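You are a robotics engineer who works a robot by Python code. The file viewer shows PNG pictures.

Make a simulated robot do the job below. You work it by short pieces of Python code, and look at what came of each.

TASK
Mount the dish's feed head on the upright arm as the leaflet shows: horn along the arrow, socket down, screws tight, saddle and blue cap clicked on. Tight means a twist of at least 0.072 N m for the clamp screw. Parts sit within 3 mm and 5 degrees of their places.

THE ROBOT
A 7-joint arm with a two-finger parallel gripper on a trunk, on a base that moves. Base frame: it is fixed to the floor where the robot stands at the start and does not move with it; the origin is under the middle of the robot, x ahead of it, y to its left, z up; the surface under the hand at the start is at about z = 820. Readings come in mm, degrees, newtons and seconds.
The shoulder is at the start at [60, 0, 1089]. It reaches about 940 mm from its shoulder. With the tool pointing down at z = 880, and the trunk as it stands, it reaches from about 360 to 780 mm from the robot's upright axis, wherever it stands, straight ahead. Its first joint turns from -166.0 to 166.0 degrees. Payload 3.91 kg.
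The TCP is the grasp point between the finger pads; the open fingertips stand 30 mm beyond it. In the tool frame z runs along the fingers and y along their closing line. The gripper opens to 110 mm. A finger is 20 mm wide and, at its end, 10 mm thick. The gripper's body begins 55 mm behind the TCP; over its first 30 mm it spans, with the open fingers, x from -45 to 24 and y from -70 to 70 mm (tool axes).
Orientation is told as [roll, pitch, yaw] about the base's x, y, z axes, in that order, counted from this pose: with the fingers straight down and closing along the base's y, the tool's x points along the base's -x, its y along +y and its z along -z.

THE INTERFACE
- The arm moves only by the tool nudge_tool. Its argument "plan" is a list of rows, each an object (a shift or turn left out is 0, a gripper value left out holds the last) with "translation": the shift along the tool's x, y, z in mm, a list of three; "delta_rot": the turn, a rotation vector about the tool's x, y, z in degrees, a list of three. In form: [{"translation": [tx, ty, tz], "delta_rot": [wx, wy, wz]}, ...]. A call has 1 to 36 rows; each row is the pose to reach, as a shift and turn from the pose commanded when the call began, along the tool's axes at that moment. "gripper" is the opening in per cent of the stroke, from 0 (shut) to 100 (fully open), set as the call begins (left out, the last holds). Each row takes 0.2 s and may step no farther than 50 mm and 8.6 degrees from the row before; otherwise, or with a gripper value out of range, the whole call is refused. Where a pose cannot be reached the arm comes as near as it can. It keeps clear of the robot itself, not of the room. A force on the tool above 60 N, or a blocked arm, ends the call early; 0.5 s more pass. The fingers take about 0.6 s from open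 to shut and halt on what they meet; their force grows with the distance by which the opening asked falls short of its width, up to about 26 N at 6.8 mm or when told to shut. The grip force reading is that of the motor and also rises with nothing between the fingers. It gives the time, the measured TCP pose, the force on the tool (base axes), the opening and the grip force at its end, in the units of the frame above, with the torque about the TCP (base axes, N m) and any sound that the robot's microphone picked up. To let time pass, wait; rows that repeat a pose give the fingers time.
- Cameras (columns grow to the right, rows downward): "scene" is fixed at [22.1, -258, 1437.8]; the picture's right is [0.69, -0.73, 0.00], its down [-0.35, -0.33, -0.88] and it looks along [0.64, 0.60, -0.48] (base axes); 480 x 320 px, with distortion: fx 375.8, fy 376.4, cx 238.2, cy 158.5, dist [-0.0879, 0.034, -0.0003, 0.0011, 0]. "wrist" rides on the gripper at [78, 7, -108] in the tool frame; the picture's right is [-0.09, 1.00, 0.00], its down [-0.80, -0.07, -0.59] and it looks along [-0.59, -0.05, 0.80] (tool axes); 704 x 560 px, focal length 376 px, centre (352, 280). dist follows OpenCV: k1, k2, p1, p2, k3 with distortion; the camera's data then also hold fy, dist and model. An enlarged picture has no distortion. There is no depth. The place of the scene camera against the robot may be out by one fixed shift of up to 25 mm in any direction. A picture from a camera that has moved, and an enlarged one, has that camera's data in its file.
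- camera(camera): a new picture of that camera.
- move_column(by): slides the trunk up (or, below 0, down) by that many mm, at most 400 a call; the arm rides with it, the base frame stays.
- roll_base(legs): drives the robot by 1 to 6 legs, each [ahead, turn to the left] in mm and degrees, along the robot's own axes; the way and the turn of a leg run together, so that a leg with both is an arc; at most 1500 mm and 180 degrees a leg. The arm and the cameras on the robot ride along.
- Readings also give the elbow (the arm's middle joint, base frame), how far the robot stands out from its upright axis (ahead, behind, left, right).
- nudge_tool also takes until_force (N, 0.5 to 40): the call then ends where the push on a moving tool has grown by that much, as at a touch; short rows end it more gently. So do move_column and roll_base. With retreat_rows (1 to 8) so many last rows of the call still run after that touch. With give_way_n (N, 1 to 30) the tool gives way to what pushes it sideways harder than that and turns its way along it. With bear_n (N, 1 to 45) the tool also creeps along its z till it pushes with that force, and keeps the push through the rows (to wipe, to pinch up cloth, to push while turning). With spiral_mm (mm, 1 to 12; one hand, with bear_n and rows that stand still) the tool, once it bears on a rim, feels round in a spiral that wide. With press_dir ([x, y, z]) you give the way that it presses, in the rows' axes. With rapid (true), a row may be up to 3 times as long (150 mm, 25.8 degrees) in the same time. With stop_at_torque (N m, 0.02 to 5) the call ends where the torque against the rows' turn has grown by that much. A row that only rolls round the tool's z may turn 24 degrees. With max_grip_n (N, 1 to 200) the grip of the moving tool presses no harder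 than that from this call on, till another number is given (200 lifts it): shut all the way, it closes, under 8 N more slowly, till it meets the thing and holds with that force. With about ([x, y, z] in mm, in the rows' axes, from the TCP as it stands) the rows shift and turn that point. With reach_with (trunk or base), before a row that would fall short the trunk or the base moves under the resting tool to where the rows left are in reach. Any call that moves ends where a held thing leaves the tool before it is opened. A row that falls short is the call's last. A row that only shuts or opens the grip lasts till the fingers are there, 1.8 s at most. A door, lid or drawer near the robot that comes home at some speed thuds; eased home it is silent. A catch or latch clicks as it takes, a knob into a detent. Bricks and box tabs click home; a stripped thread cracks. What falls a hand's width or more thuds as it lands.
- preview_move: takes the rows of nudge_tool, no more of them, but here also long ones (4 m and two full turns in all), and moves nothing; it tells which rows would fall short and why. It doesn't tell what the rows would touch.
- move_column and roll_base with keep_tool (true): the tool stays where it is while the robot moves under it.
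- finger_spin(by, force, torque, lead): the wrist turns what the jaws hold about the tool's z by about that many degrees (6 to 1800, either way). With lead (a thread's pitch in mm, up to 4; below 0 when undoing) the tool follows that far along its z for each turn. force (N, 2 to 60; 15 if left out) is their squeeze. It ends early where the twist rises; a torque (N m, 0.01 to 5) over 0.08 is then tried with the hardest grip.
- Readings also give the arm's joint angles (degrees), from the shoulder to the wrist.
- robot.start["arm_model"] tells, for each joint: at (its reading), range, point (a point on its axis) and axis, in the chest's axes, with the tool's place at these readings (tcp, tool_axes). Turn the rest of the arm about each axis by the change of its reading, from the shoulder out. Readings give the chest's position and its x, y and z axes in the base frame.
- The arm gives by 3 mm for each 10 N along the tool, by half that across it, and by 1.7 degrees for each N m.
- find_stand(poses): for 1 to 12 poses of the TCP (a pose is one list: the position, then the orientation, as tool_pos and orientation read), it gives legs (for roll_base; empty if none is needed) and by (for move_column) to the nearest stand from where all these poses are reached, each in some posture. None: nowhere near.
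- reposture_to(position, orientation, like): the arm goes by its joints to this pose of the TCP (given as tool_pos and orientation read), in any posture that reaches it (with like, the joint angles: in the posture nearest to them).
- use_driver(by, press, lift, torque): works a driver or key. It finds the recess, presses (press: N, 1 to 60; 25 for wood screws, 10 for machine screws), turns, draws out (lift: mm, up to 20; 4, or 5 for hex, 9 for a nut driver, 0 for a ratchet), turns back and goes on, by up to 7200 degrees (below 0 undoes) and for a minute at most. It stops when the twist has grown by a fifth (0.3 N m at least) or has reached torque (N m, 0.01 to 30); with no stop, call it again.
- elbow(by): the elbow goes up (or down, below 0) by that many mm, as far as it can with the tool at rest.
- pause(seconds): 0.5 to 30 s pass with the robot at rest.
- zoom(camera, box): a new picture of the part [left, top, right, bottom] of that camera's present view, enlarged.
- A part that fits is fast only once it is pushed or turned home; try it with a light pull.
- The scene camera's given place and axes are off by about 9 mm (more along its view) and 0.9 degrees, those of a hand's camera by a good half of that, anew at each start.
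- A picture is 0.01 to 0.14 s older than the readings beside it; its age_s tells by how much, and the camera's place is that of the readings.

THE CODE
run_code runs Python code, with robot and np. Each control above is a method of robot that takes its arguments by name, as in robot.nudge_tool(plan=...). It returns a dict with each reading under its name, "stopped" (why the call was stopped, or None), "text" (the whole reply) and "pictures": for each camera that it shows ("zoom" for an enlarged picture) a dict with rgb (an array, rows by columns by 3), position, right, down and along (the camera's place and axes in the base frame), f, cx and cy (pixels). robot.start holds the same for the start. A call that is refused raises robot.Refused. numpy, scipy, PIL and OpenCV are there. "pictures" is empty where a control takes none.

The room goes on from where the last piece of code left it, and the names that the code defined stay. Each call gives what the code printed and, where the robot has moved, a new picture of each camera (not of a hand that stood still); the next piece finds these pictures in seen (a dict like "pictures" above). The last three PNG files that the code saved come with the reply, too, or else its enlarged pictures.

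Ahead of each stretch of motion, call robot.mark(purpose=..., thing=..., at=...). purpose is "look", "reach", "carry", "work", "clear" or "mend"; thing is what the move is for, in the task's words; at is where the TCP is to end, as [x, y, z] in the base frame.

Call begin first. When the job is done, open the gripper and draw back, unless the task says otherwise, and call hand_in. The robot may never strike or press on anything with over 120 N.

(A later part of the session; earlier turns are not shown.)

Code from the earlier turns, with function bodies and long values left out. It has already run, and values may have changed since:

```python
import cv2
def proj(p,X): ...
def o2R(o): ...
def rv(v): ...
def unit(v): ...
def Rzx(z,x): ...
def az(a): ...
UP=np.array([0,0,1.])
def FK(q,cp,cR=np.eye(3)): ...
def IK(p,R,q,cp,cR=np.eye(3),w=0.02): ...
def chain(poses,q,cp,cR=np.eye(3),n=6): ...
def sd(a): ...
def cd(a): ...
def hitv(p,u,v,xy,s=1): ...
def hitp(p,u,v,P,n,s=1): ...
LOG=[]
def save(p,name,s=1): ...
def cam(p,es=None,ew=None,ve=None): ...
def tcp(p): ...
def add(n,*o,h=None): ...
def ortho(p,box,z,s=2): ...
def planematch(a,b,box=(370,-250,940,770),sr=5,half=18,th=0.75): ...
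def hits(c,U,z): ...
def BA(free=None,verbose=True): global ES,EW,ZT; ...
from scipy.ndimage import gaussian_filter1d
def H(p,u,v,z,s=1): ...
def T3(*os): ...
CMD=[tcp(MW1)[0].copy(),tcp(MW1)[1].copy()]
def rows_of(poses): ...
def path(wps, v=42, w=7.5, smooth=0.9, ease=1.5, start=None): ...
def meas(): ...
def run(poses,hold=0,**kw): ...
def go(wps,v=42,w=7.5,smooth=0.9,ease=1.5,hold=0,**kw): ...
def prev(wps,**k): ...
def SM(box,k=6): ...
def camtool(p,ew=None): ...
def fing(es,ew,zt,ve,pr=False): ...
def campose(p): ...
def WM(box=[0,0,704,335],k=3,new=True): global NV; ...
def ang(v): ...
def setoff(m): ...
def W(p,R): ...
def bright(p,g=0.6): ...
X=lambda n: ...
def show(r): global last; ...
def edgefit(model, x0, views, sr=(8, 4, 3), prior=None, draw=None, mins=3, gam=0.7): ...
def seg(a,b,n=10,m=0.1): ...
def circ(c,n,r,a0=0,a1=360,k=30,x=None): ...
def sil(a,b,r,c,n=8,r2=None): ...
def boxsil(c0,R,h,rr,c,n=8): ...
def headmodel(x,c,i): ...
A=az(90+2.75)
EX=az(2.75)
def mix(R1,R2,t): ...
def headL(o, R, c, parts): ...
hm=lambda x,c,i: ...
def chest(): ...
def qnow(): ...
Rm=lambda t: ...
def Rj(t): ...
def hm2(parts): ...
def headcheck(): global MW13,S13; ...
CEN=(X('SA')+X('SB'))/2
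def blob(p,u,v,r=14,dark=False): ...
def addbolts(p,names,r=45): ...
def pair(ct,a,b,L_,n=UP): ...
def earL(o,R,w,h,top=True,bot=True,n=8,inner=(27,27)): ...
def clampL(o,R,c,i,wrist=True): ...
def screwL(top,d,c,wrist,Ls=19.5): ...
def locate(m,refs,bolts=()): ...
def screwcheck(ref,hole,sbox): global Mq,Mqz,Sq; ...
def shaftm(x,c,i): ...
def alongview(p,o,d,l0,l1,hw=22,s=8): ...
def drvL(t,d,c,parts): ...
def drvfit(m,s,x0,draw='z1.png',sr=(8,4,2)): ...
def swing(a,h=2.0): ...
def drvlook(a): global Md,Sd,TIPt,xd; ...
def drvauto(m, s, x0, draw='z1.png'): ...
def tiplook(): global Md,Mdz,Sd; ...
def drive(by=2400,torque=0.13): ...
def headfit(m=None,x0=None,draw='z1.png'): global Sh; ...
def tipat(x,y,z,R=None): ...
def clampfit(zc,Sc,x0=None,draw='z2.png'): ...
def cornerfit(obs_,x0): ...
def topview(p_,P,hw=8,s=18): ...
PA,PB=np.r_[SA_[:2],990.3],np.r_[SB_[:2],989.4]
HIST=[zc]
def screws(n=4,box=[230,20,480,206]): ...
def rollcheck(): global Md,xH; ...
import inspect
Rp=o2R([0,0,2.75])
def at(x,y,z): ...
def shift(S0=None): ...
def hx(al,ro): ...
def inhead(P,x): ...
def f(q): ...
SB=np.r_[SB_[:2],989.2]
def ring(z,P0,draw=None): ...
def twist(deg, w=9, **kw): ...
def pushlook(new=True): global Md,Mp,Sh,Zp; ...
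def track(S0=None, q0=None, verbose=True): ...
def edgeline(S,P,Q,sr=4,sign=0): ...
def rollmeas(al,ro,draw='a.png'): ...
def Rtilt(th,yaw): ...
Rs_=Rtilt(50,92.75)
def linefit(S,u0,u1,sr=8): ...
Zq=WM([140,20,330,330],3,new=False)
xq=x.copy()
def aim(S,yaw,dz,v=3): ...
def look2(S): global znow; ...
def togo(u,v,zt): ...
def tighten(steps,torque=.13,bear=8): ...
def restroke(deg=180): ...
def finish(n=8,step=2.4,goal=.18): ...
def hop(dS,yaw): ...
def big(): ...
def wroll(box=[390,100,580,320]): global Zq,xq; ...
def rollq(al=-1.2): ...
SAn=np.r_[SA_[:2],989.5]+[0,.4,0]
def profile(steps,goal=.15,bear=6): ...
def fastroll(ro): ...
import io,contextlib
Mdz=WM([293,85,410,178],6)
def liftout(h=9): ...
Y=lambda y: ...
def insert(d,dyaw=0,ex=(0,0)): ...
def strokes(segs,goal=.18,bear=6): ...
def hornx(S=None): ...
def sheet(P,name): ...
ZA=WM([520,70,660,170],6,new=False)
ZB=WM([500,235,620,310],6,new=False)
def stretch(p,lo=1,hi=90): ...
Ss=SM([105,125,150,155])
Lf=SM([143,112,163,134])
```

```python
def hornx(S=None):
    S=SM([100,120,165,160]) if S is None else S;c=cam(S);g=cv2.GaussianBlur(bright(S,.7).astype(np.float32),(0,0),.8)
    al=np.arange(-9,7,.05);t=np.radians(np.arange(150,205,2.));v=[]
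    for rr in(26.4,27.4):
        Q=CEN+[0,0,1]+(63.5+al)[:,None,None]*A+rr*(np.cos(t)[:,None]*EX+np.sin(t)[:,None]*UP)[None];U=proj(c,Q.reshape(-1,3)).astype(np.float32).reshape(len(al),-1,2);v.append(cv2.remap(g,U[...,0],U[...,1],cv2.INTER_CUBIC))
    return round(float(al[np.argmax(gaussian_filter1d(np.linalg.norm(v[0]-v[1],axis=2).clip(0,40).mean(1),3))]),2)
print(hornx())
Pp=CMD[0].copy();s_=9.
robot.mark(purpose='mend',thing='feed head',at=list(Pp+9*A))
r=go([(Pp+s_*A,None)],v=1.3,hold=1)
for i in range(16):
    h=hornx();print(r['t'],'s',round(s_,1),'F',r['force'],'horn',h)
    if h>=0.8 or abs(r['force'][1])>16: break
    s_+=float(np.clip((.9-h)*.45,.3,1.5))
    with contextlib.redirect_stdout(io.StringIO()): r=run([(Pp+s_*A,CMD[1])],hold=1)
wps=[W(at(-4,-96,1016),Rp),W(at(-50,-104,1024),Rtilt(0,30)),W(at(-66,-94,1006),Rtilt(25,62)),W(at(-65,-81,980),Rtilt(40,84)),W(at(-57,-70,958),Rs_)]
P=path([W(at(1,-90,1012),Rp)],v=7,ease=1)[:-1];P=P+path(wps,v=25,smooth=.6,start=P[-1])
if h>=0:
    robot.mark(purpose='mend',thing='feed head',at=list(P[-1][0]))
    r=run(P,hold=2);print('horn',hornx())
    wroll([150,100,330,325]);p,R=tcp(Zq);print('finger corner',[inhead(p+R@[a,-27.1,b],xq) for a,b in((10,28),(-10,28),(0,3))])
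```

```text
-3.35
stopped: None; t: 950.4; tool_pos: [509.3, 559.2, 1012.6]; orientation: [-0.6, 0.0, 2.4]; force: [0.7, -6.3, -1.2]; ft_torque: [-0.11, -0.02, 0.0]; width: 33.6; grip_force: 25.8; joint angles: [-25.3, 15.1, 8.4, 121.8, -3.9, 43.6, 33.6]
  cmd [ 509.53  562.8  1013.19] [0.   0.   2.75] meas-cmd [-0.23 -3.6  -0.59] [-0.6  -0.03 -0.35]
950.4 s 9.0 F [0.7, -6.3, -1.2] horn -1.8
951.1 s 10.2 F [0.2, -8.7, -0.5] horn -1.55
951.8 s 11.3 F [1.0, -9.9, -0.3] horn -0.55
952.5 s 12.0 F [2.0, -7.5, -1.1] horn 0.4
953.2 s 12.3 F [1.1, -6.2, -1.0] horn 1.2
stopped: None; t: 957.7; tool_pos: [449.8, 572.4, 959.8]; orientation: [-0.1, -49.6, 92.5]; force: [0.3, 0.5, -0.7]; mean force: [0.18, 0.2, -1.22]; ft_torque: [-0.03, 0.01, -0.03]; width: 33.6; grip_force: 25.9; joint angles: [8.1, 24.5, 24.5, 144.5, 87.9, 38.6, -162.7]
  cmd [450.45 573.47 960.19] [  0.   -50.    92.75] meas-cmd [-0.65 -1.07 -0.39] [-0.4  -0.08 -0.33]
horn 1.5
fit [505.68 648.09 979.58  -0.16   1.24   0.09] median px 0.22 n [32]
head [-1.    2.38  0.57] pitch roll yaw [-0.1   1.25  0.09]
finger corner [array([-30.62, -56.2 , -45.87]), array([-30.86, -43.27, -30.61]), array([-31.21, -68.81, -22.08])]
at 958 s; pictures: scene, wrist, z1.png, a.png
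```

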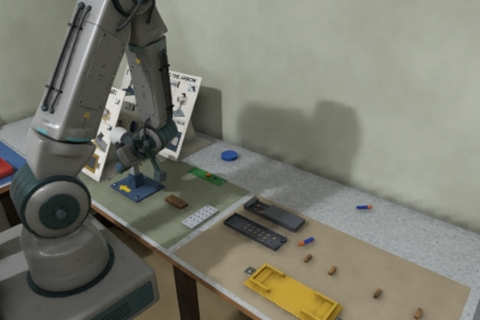

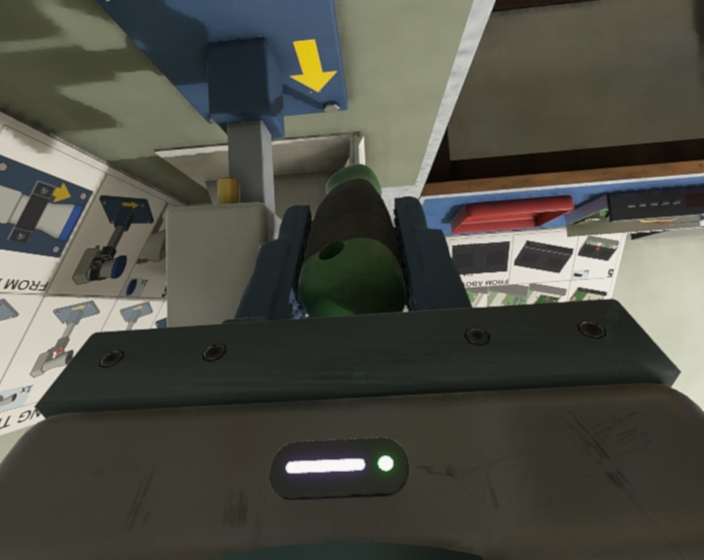

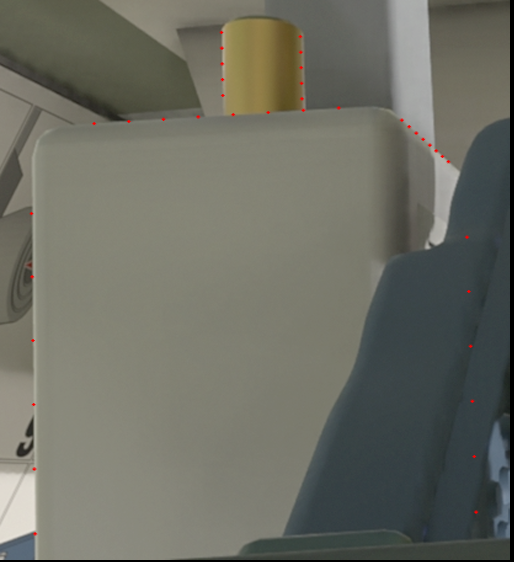

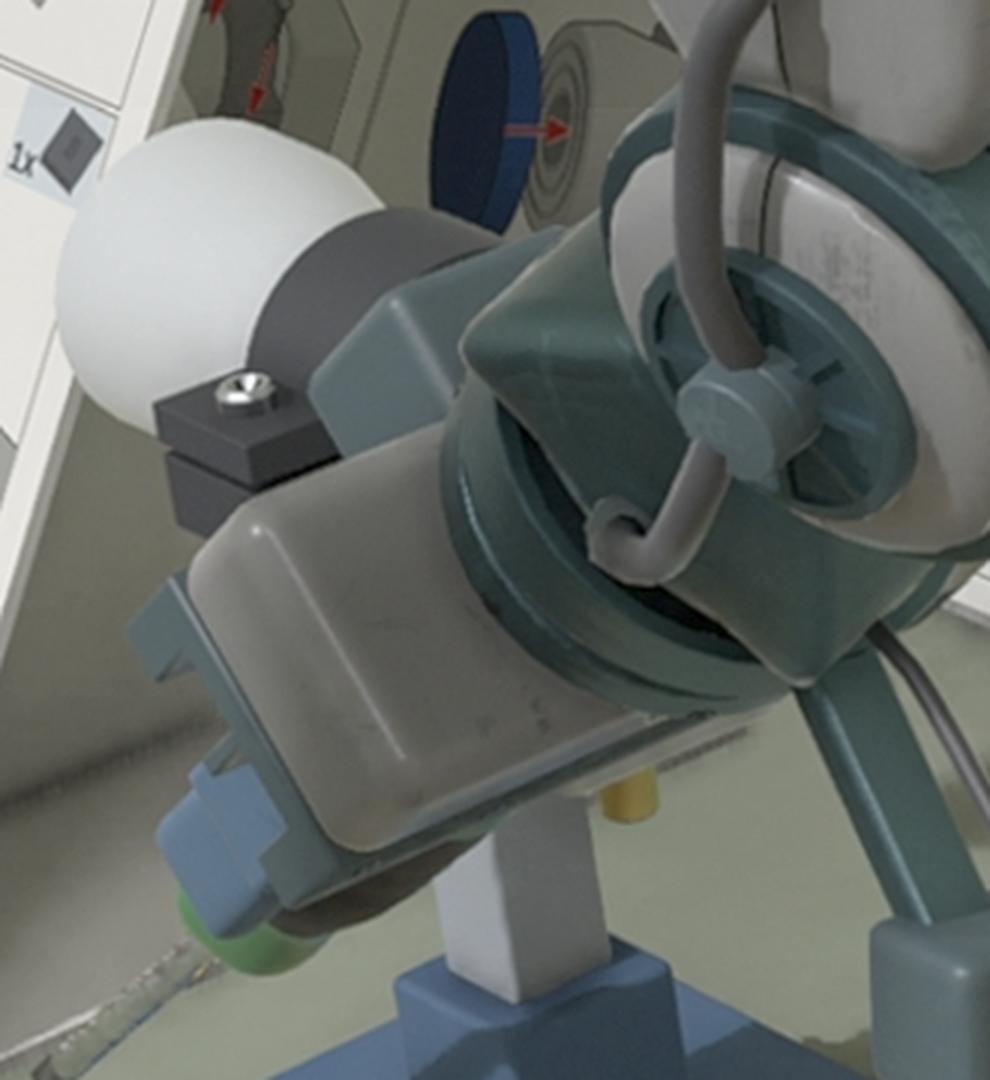

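```python
exec(inspect.getsource(fastroll).replace('hx(-1.3,ro)','hx(AL,ro)'));AL=1.8
Pp=CMD[0].copy()+3*A-[0,0,1];s_=12.5
P=path([(Pp+7*EX,None)],v=2.5,ease=.5);P+=path([(Pp+s_*EX-[0,0,1],None)],v=1,ease=.5,start=P[-1])
r=run(P,hold=1);ro=.6
for i in range(14):
    a=fastroll(ro);ro=(a[0]+a[1])/2;print(r['t'],'s',s_,'F',r['force'],r['ft_torque'],'roll',np.round(a,2))
    if ro<=-1.7 or abs(r['force'][0])>11.5 or abs(a[0]-a[1])>1.5: break
    s_+=float(np.clip((ro+1.4)*.4,.12,1.0)) if abs(r['force'][0])<7.5 else .1
    with contextlib.redirect_stdout(io.StringIO()): r=run([(Pp+s_*EX-[0,0,1+(s_-12.5)*.4],CMD[1])],hold=1)
    ro-=.5
r=go([(CMD[0]-13*EX,None)],v=9,ease=.3)
a=fastroll(ro);print(np.round(a,2))
if -3.4<a[0]<-1.5:
    Rb=Y(80);hov=(np.array([538.6,646.0,1159.3+14]),Rb)
    wps=[W(at(-65,-68,972),Rtilt(49,92)),W(at(-68,-62,1080),Rtilt(25,86)),W(at(-55,-35,1195),Rtilt(5,82)),(hov[0]+[-3,0,22],Rb),hov]
    robot.mark(purpose='reach',thing='clamp screw',at=list(hov[0]))
    r=go(wps,v=34,smooth=.6,hold=2);look2(SB+[0,.4,.5]);big();rollmeas(1,-2,draw=None);print('horn',hornx());SDS=[(r['t'],Sd)]
```

```text
stopped: None; t: 960.2; tool_pos: [460.0, 576.5, 957.3]; orientation: [-0.2, -49.7, 93.0]; force: [-3.1, 0.9, -1.7]; ft_torque: [0.01, 0.08, 0.11]; width: 33.6; grip_force: 26.2; joint angles: [7.8, 25.9, 24.2, 142.6, 86.8, 38.5, -161.9]
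  cmd [462.79 577.07 958.19] [  0.   -50.    92.75] meas-cmd [-2.79 -0.57 -0.89] [-0.29 -0.14  0.1 ]
960.2 s 12.5 F [-3.1, 0.9, -1.7] [0.01, 0.08, 0.11] roll [-0.2   0.11  0.15  0.14]
960.9 s 13.042004262913878 F [-3.0, 1.0, -1.7] [-0.05, 0.07, 0.1] roll [-0.84 -0.59  0.15  0.15]
961.6 s 13.31702034973487 F [-4.6, 0.4, -1.1] [-0.05, 0.01, 0.13] roll [-1.36 -1.13  0.15  0.2 ]
962.3 s 13.437020349734869 F [-3.3, -1.1, -0.8] [-0.06, 0.01, 0.11] roll [-1.93 -1.57  0.13  0.15]
stopped: None; t: 963.5; tool_pos: [450.5, 575.9, 956.4]; orientation: [-0.5, -49.8, 92.9]; force: [0.1, 0.4, -0.1]; ft_torque: [-0.04, 0.03, 0.03]; width: 33.6; grip_force: 25.8; joint angles: [7.8, 25.3, 24.6, 144.4, 89.2, 38.3, -164.1]
  cmd [450.74 576.49 957.81] [  0.   -50.    92.75] meas-cmd [-0.24 -0.59 -1.41] [-0.18 -0.33 -0.23]
[-2.01 -1.82  0.19  0.11]
stopped: None; t: 966.8; tool_pos: [536.1, 645.4, 1172.2]; orientation: [-0.3, 0.1, 79.9]; force: [-0.5, 0.4, -0.8]; mean force: [0.43, 0.01, -1.05]; ft_torque: [-0.01, -0.02, -0.02]; width: 33.6; grip_force: 26.0; joint angles: [-11.8, 16.2, 34.6, 94.0, -9.9, 72.7, -32.0]
  cmd [ 538.6  646.  1173.3] [ 0.  0. 80.] meas-cmd [-2.5 -0.6 -1.1] [-0.15 -0.28 -0.1 ]
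tcp [ 539.01  645.76 1168.91] [-0.39  0.13 79.81] tip [539.72 647.3  996.21]
to go [ 0.04  0.69 -9.96]
label rear edge roll -1.96 res 0.05
box left roll -1.83 res 0.05
box right roll -1.60 res 0.10
post left roll -0.21 res 0.05
post right roll -0.38 res 0.05
post mid roll 0.12 res 0.15
horn 2.95
at 967 s; pictures: scene, wrist, z1.png, s.png, z2.png
```

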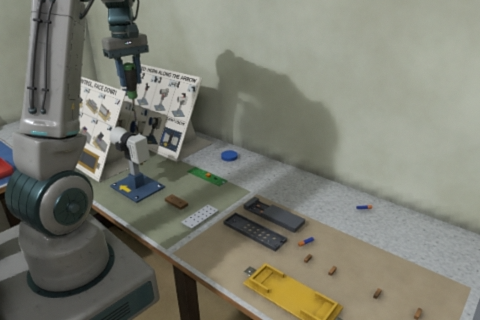

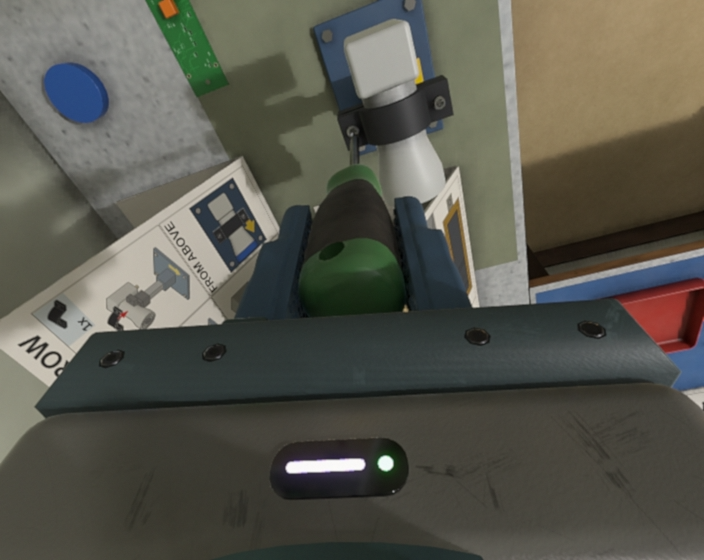

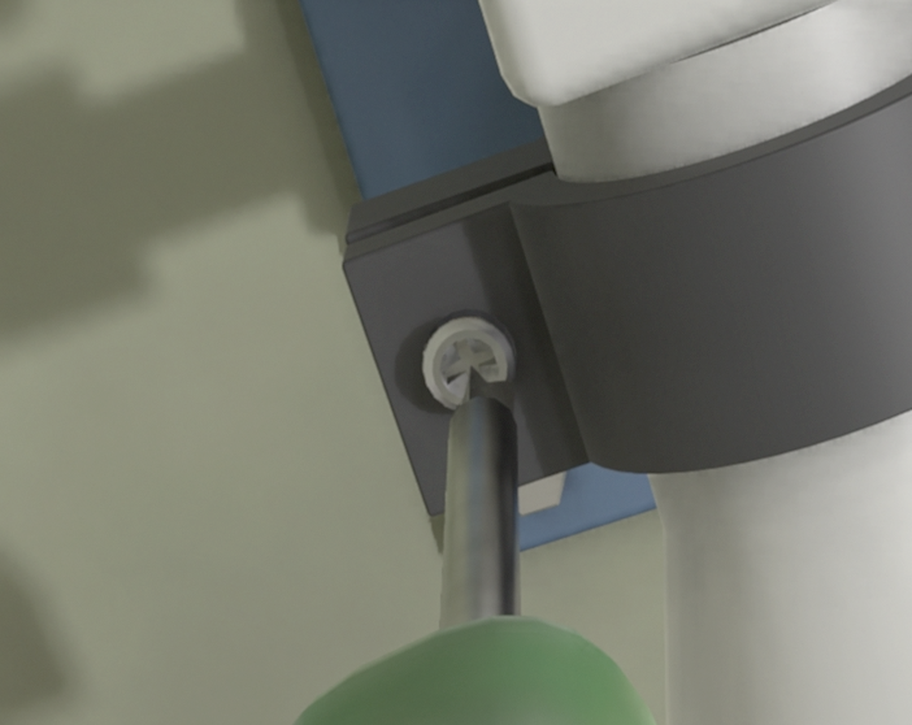

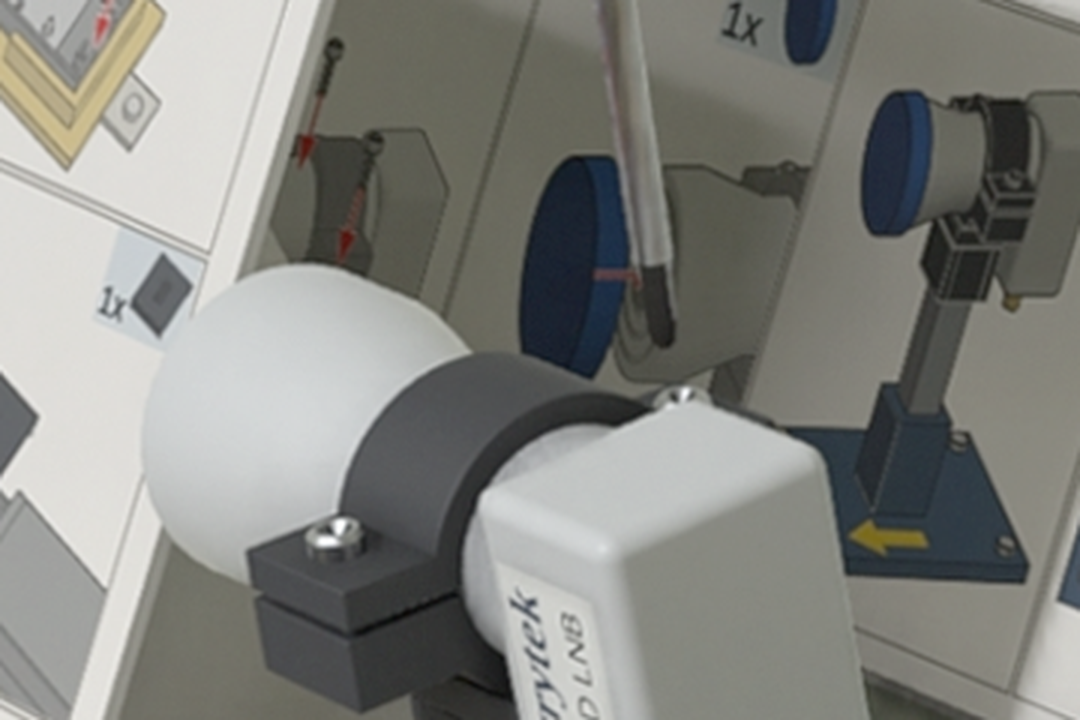

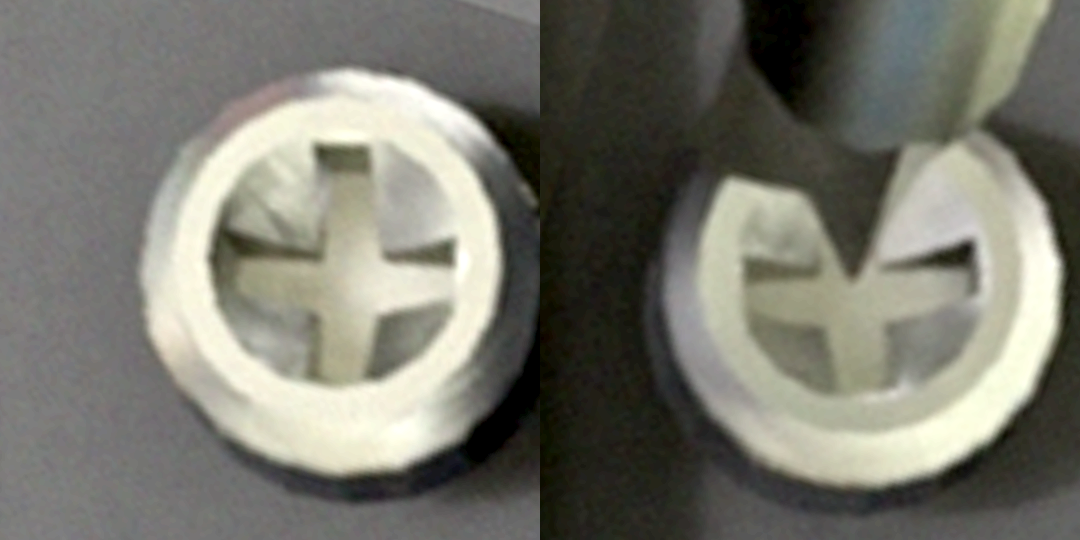

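```python
pn,Rn=tcp(Mdz);SIN=Rn.T@(hitp(cam(Mdz),484,394,pn+Rn[:,2]*169.25,Rn[:,2],1.3)-pn);print(SIN)
d=togo(469,366,181.1)
dR=rv([0,0,81]);p1=CMD[0]+[d[0],d[1],0]+CMD[1]@SIN-dR@CMD[1]@SIN
r=go([(p1+[0,0,-4],dR@CMD[1])],v=2.5,w=8,hold=1);look2(SB+[0,.4,.5]);big()
```

```text
[ -2.38   0.98 169.25]
to go [  1.6    0.19 -11.84]
stopped: None; t: 969.6; tool_pos: [540.1, 648.4, 1167.1]; orientation: [0.1, 0.1, 160.7]; force: [-0.5, 0.1, -1.5]; ft_torque: [0.0, 0.0, -0.01]; width: 33.6; grip_force: 26.1; joint angles: [-2.2, 20.4, 48.4, 93.2, -15.9, 73.6, -107.7]
  cmd [ 542.21  648.85 1169.3 ] [  0.   0. 161.] meas-cmd [-2.11 -0.45 -2.2 ] [-0.13 -0.06 -0.3 ]
tcp [ 542.75  649.68 1166.3 ] [  0.17   0.2  160.56] tip [540.99 648.98 993.59]
to go [-0.69 -0.77 -7.34]
at 970 s; pictures: scene, wrist, z1.png, s.png, z2.png
```

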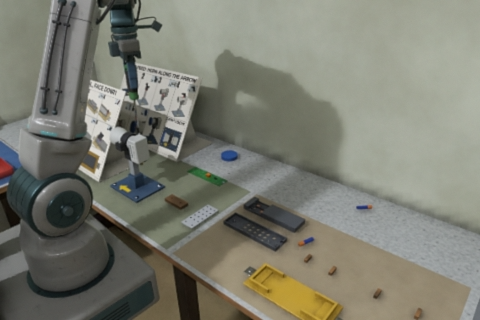

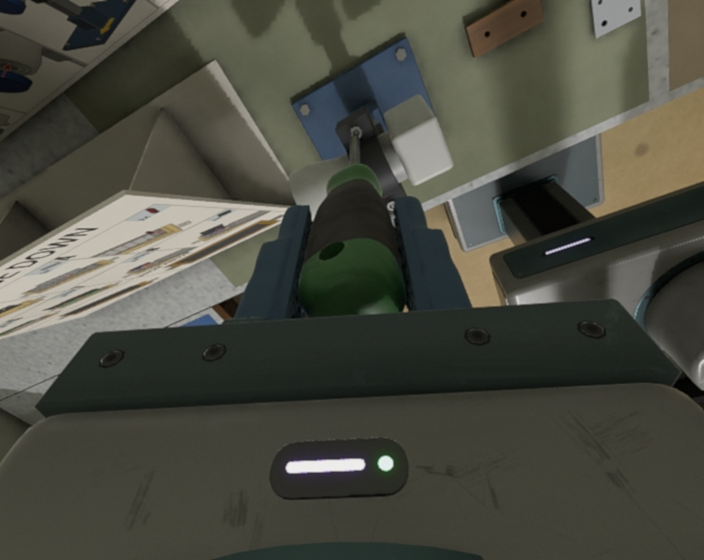

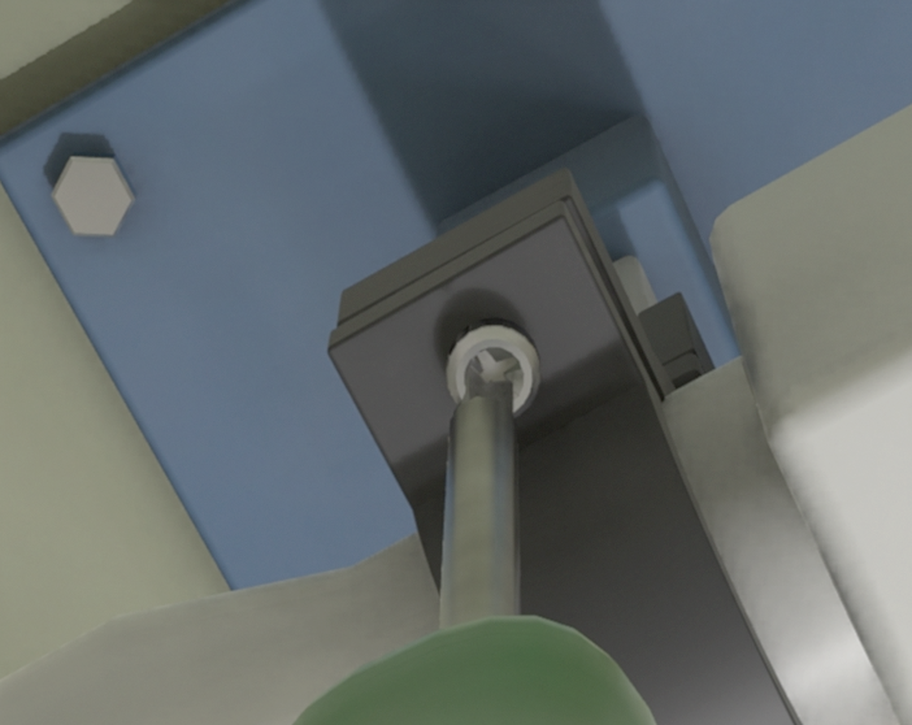

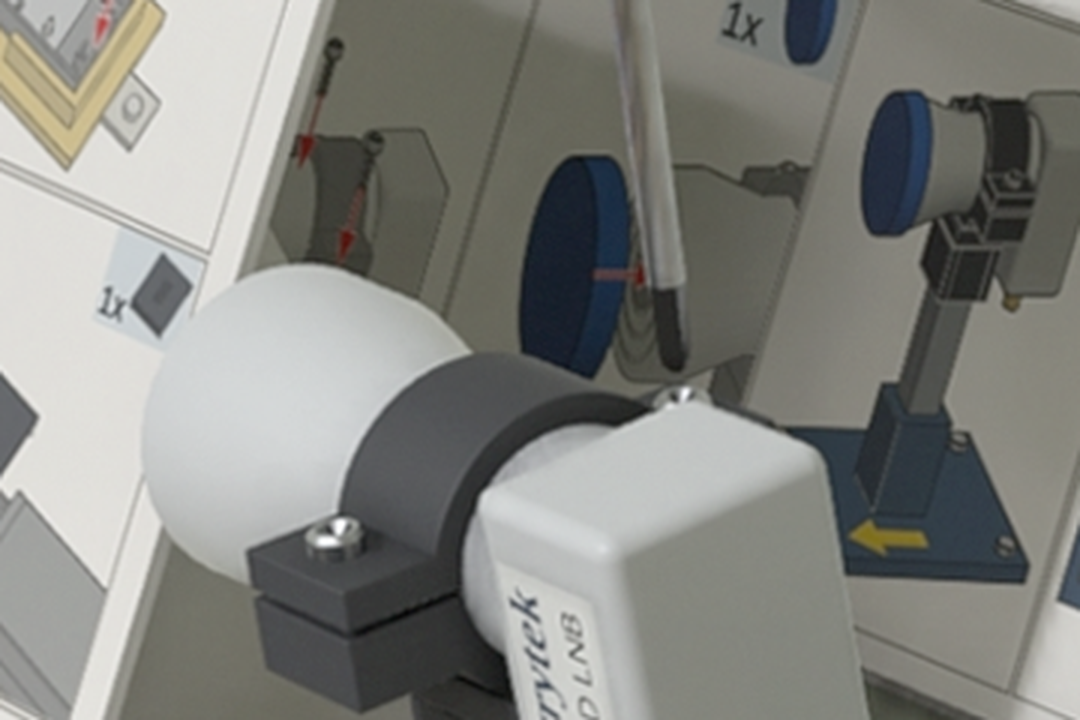

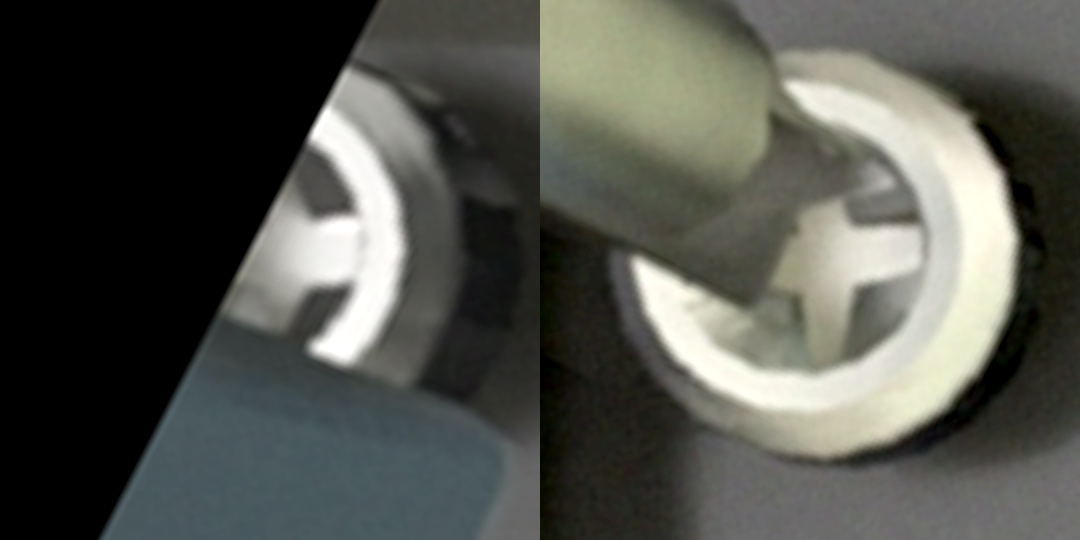

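```python
def strokes(segs,goal=.16,bear=9):
    global SNAP
    T=0.;SNAP=[]
    for st in segs:
        a=np.cumsum(st);rows=[{'translation':[0,0,0.7*float(t)/360],'delta_rot':[0,0,float(t)]} for t in a]
        r=robot.nudge_tool(plan=rows,about=[float(SIN[0]),float(SIN[1]),0.],bear_n=bear,stop_at_torque=max(.06,goal-T));T=max(0,r['ft_torque'][2])
        print(r['t'],'yaw',r['orientation'][2],'z',r['tool_pos'][2],'F',r['force'],'Tz',r['ft_torque'][2],r['stopped'],[v for k,v in r.items() if 'sound' in k or 'heard' in k])
        z=robot.zoom(camera='wrist',box=[296,88,413,181])['pictures']['zoom']['rgb'][215:345,290:420];SNAP.append((r['orientation'][2],z))
        if r['stopped'] or T>=goal-.01 or r['joint angles'][6]>140: break
    show(r);CMD[0],CMD[1]=meas();return r
def snaps():
    ims=[]
    for y,z in SNAP:
        im=cv2.resize(stretch({'rgb':z},1,99.5),None,fx=2.5,fy=2.5,interpolation=cv2.INTER_CUBIC);cv2.putText(im,str(y),(2,16),0,.6,(255,0,0),2);ims.append(im)
    while len(ims)%4: ims.append(ims[0]*0)
    save(np.concatenate([np.concatenate(ims[i:i+4],1) for i in range(0,len(ims),4)]),'z1.png')
r=insert(togo(493,373,176.2))
if r['stopped']:
    r=strokes([[2,4,8,12,12,8]]+[[9,12,12,9]]+[[7,9,9,7]]*5,goal=.16)
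    r=liftout(12)
look2(SB);big();snaps();rollmeas(1,-2,draw=None);print('horn',hornx());SDS.append((r['t'],Sd))
```

```text
to go [-0.32 -0.85 -6.95]
stopped: stopped in row 12: the force on the tool changed by as much as was asked; the commanded pose now lies on the row's line, as far along as the tool got; t: 972.4; tool_pos: [541.3, 647.4, 1159.9]; orientation: [0.1, -0.1, 160.6]; force: [-0.5, -0.2, -1.1]; ft_torque: [0.01, 0.14, -0.01]; width: 33.6; grip_force: 26.1; joint angles: [-2.1, 20.7, 48.2, 94.0, -15.9, 72.8, -107.6]
  cmd [ 541.3  647.4 1159.9] [  0.1  -0.1 160.6] meas-cmd [0. 0. 0.] [0. 0. 0.]
974.1 yaw 115.0 z 1160.1 F [-1.3, 0.6, 7.9] Tz -0.02 None []
975.6 yaw 73.0 z 1159.7 F [-1.7, -0.7, 7.6] Tz 0.02 None []
977.2 yaw 40.9 z 1159.9 F [-3.1, -0.1, 6.4] Tz 0.0 None []
978.6 yaw 9.2 z 1158.8 F [-1.3, 0.7, 6.3] Tz 0.17 None []
stopped: None; t: 978.6; tool_pos: [535.5, 645.7, 1158.8]; orientation: [0.0, 0.1, 9.2]; force: [-1.3, 0.7, 6.3]; ft_torque: [0.18, 0.18, 0.17]; width: 33.6; grip_force: 26.3; joint angles: [-22.2, 15.5, 21.4, 95.1, -5.9, 70.6, 35.4]
stopped: None; t: 980.0; tool_pos: [536.8, 645.9, 1170.1]; orientation: [-0.4, -0.1, 11.0]; force: [-0.2, 0.0, -0.8]; ft_torque: [-0.01, -0.05, 0.02]; width: 33.6; grip_force: 26.3; joint angles: [-22.1, 15.1, 21.6, 94.0, -6.2, 72.1, 33.6]
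  cmd [ 535.5  645.7 1170.8] [ 0.   0.1 11.7] meas-cmd [ 1.3  0.2 -0.7] [-0.35 -0.27 -0.7 ]
tcp [ 538.38  646.11 1168.51] [-0.46 -0.14 11.01] tip [540.9  645.93 995.82]
to go [ -1.31   1.46 -10.07]
label rear edge roll -2.67 res 0.05
box left roll -2.77 res 0.10
box right roll -2.39 res 0.05
post left roll -0.21 res 0.05
post right roll -0.41 res 0.05
post mid roll 0.04 res 0.15
horn 1.5
at 980 s; pictures: scene, wrist, s.png, z2.png, z1.png
```

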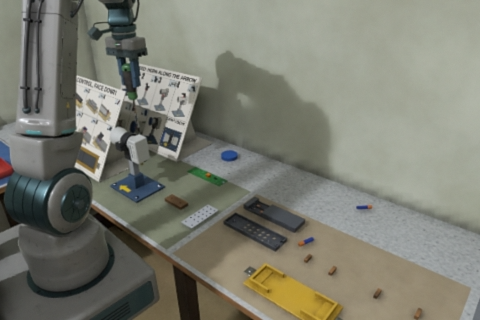

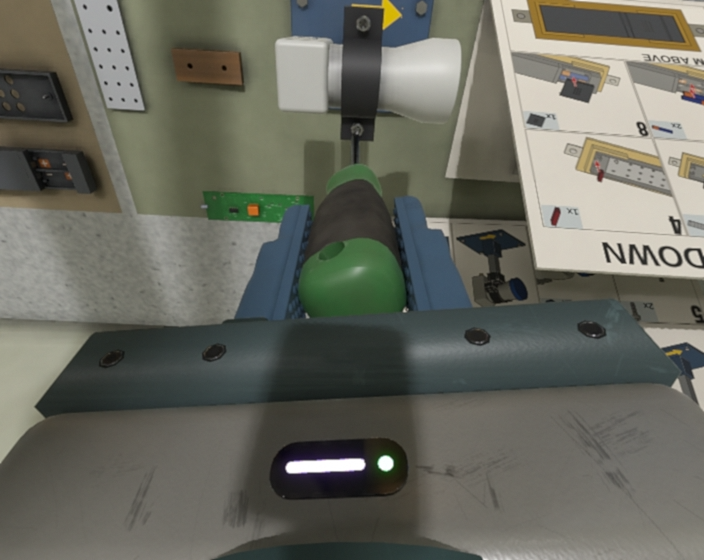

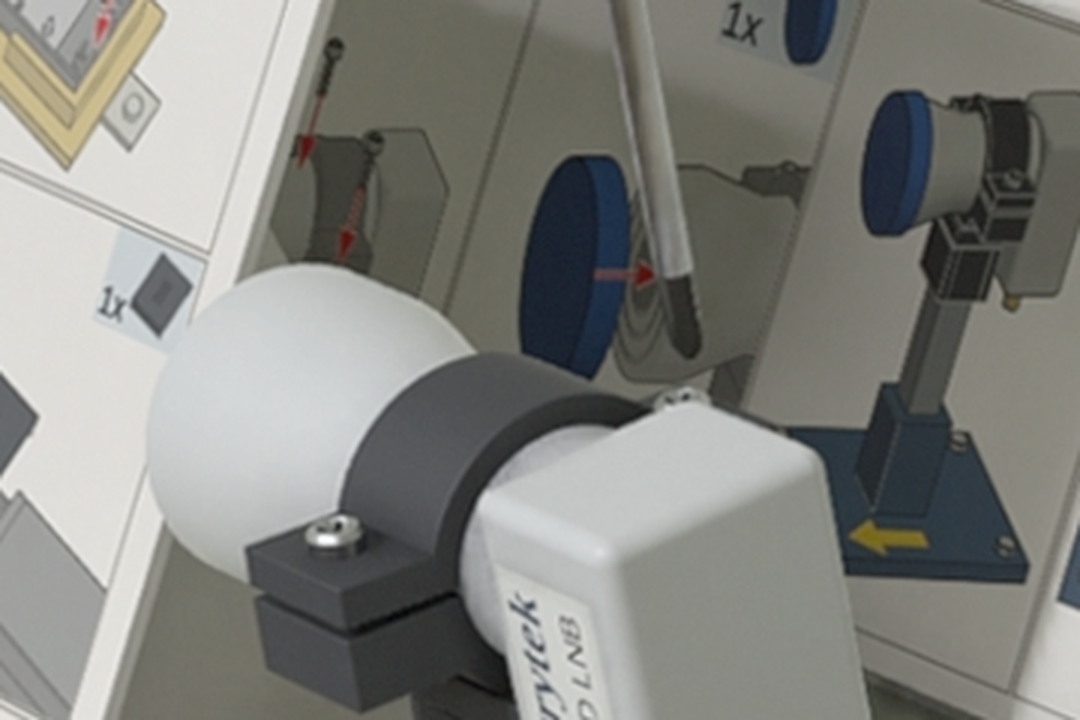

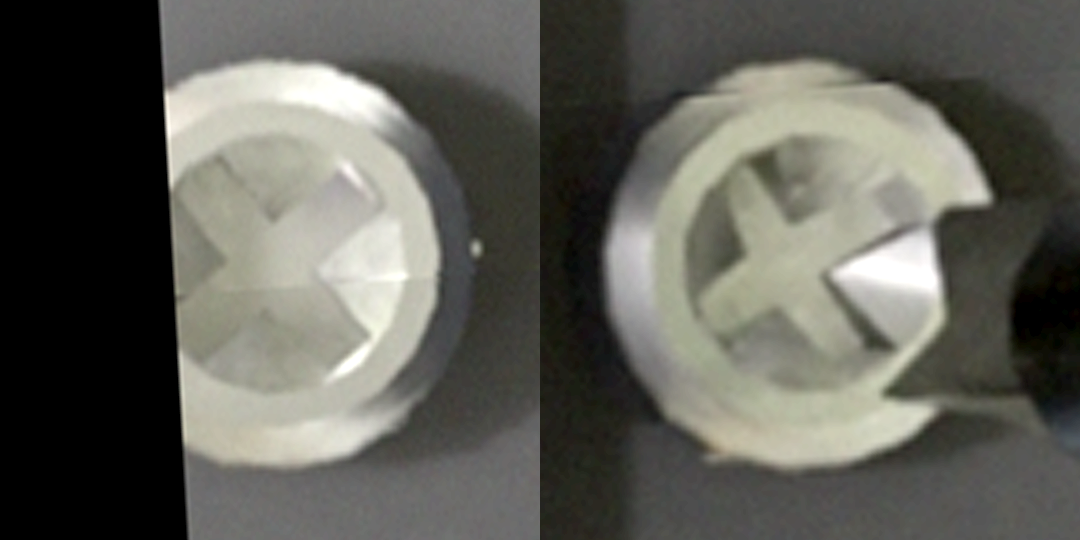

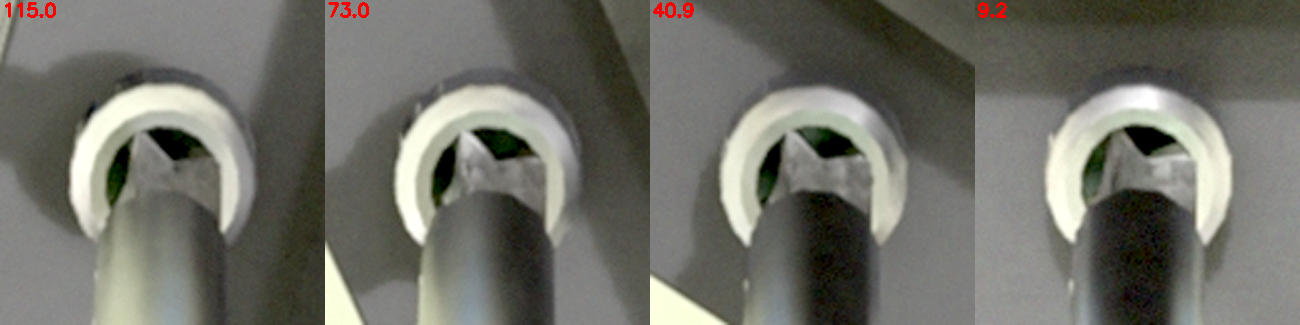

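```python
p0,Rc=CMD[0].copy(),CMD[1].copy()
p1=np.array([472.0,643.9,1160.3])+[0,0,-169.25]-Y(109)@SIN;print(p1)
wps=[(p0+[-3,0,18],Y(35)),((p0+p1)/2+[0,0,24],Y(62)),(p1+[3,0,28],Y(92)),(p1+[0,0,8],Y(109))]
robot.mark(purpose='reach',thing='clamp screw',at=list(wps[-1][0]))
r=go(wps,v=16,w=8.2,smooth=.6,hold=2);look2(SAn);big()
```

```text
[ 473.7   641.97 1160.3 ]
stopped: None; t: 983.3; tool_pos: [475.8, 643.0, 1166.4]; orientation: [-0.3, 0.3, 108.3]; force: [0.0, -0.7, -0.1]; mean force: [0.02, 0.38, -1.1]; ft_torque: [0.01, 0.0, 0.02]; width: 33.6; grip_force: 26.1; joint angles: [-13.9, 8.8, 34.2, 103.4, -5.6, 69.5, -58.9]
  cmd [ 473.7   641.97 1168.3 ] [  0.   0. 109.] meas-cmd [ 2.1   1.03 -1.9 ] [-0.19 -0.38 -0.7 ]
tcp [ 477.53  643.27 1167.55] [ -0.16   0.4  108.18] tip [477.03 643.97 994.84]
to go [-2.57  0.48 -8.79]
at 983 s; pictures: scene, wrist, z1.png, s.png, z2.png
```

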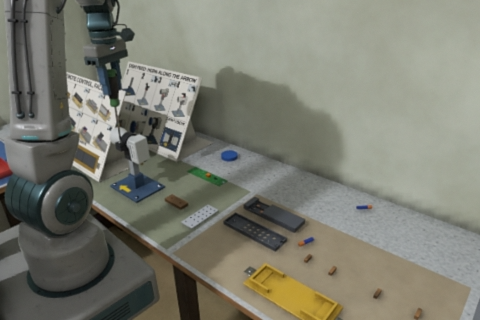

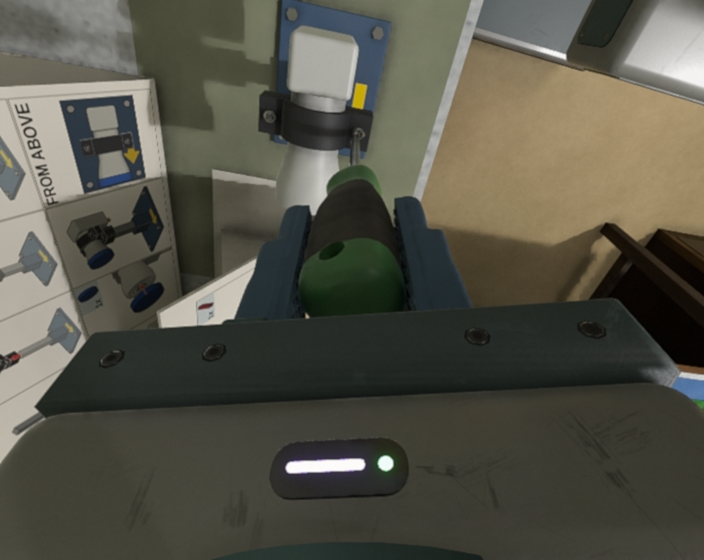

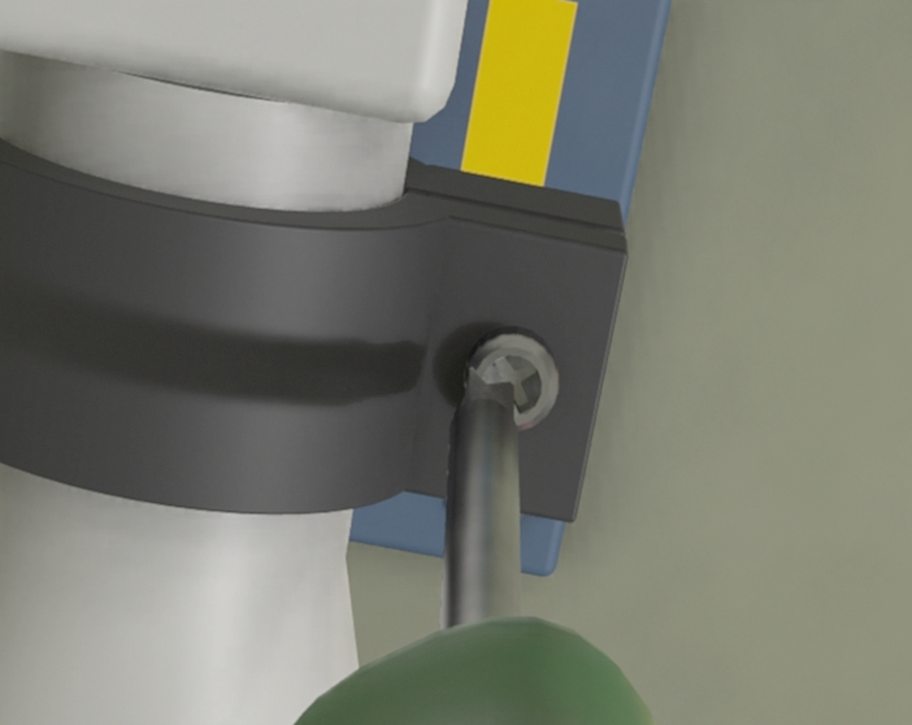

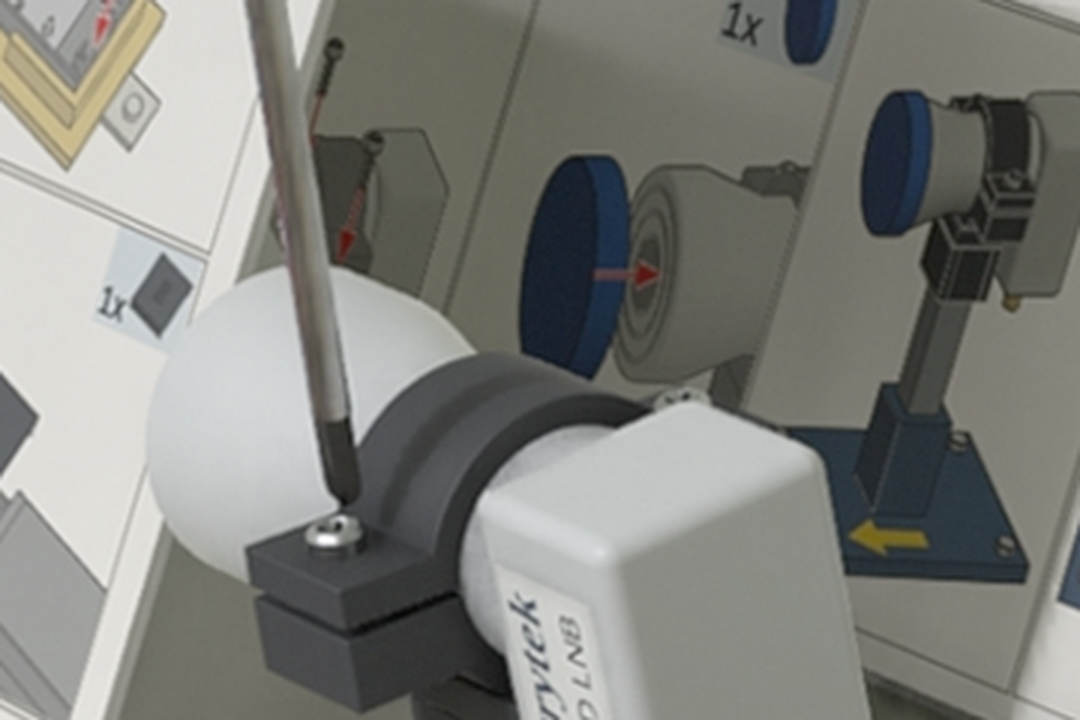

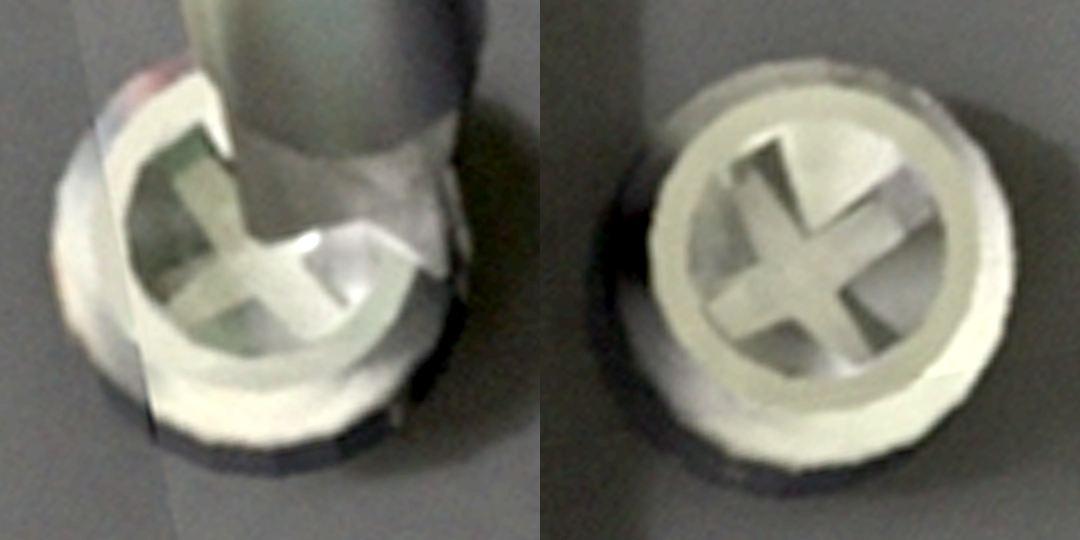

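```python
pn,Rn=tcp(Mdz);SIN=Rn.T@(hitp(cam(Mdz),485,396,pn+Rn[:,2]*169.25,Rn[:,2],1.3)-pn);print(SIN)
def strokes(segs,goal=.16,bear=9,jmax=166):
    global SNAP
    T=0.;SNAP=[];r=last
    for st in segs:
        room=jmax-r['joint angles'][6]
        if room<8: break
        a=np.cumsum(st);a=a*min(1,room/a[-1]);R=o2R(r['orientation']);tq=r['ft_torque'];Fl=np.array([-tq[1],tq[0],0])/.17;sh=R.T@(np.clip(Fl,-2.5,2.5)*.8)
        rows=[{'translation':[float(v) for v in sh*min(1,(i+1)/2)+[0,0,0.7*t/360]],'delta_rot':[0,0,float(t)]} for i,t in enumerate(a)]
        r=robot.nudge_tool(plan=rows,about=[float(SIN[0]),float(SIN[1]),0.],bear_n=bear,stop_at_torque=max(.06,goal-T));T=max(0,r['ft_torque'][2])
        print(r['t'],'yaw',r['orientation'][2],'z',r['tool_pos'][2],'F',r['force'],'Tz',r['ft_torque'][2],r['stopped'],[v for k,v in r.items() if 'sound' in k or 'heard' in k])
        z=robot.zoom(camera='wrist',box=[296,88,413,181])['pictures']['zoom']['rgb'][215:345,290:420];SNAP.append((r['orientation'][2],z))
        if r['stopped'] or T>=goal-.01: break
    show(r);CMD[0],CMD[1]=meas();return r
r=insert(togo(512,382,176.0),dyaw=-1.5)
if r['stopped']:
    r=strokes([[2,5,10,15,15,15,10]]+[[10,15,15,15,10]]+[[8,12,12,12,8]]*2,goal=.16)
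    r=liftout(12)
look2(SAn);big();snaps();rollmeas(.5,-3,draw=None);print('horn',hornx());SDS.append((r['t'],Sd))
```

```text
[ -2.57   1.05 169.25]
to go [-2.64 -0.08 -6.76]
stopped: stopped in row 12: the force on the tool changed by as much as was asked; the commanded pose now lies on the row's line, as far along as the tool got; t: 986.1; tool_pos: [473.7, 641.4, 1161.0]; orientation: [-0.3, 0.4, 107.0]; force: [0.0, 0.3, 1.2]; ft_torque: [0.02, -0.14, 0.01]; width: 33.6; grip_force: 26.0; joint angles: [-14.2, 8.5, 34.1, 104.7, -5.6, 68.3, -57.3]
  cmd [ 473.7  641.4 1161. ] [ -0.3   0.4 107. ] meas-cmd [0. 0. 0.] [0. 0. 0.]
988.3 yaw 35.3 z 1162.0 F [1.9, 0.3, 6.8] Tz 0.06 None []
989.9 yaw -29.3 z 1159.9 F [-0.4, -0.2, 6.8] Tz 0.11 None []
991.6 yaw -74.8 z 1160.8 F [0.5, -0.8, -0.2] Tz 0.01 stopped in row 5: the torque grew by the amount asked; the commanded pose is now the measured one []
stopped: stopped in row 5: the torque grew by the amount asked; the commanded pose is now the measured one; t: 991.6; tool_pos: [469.1, 648.5, 1160.8]; orientation: [0.3, -0.5, -74.8]; force: [0.5, -0.8, -0.2]; ft_torque: [-0.04, -0.06, 0.01]; width: 33.6; grip_force: 25.9; joint angles: [-29.5, 7.7, 17.9, 104.4, -3.2, 68.2, 123.0]
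stopped: None; t: 992.6; tool_pos: [470.5, 649.2, 1172.0]; orientation: [0.3, -0.5, -72.4]; force: [-0.3, 0.4, -0.9]; ft_torque: [-0.04, 0.01, 0.03]; width: 33.6; grip_force: 25.7; joint angles: [-29.4, 7.5, 18.1, 102.8, -3.1, 70.2, 120.5]
  cmd [ 469.1  648.5 1172.8] [  0.3  -0.5 -72.3] meas-cmd [ 1.4  0.7 -0.8] [ 0.   0.  -0.1]
tcp [ 472.02  649.53 1171.67] [  0.21  -0.58 -72.45] tip [474.45 646.36 999.  ]
to go [ -0.8   -1.23 -12.96]
label rear edge roll -4.00 res 0.05
box left roll -4.04 res 0.09
box right roll -3.83 res 0.05
post left roll -0.24 res 0.05
post right roll -0.34 res 0.05
post mid roll 0.16 res 0.10
horn 1.1
at 993 s; pictures: scene, wrist, s.png, z2.png, z1.png
```

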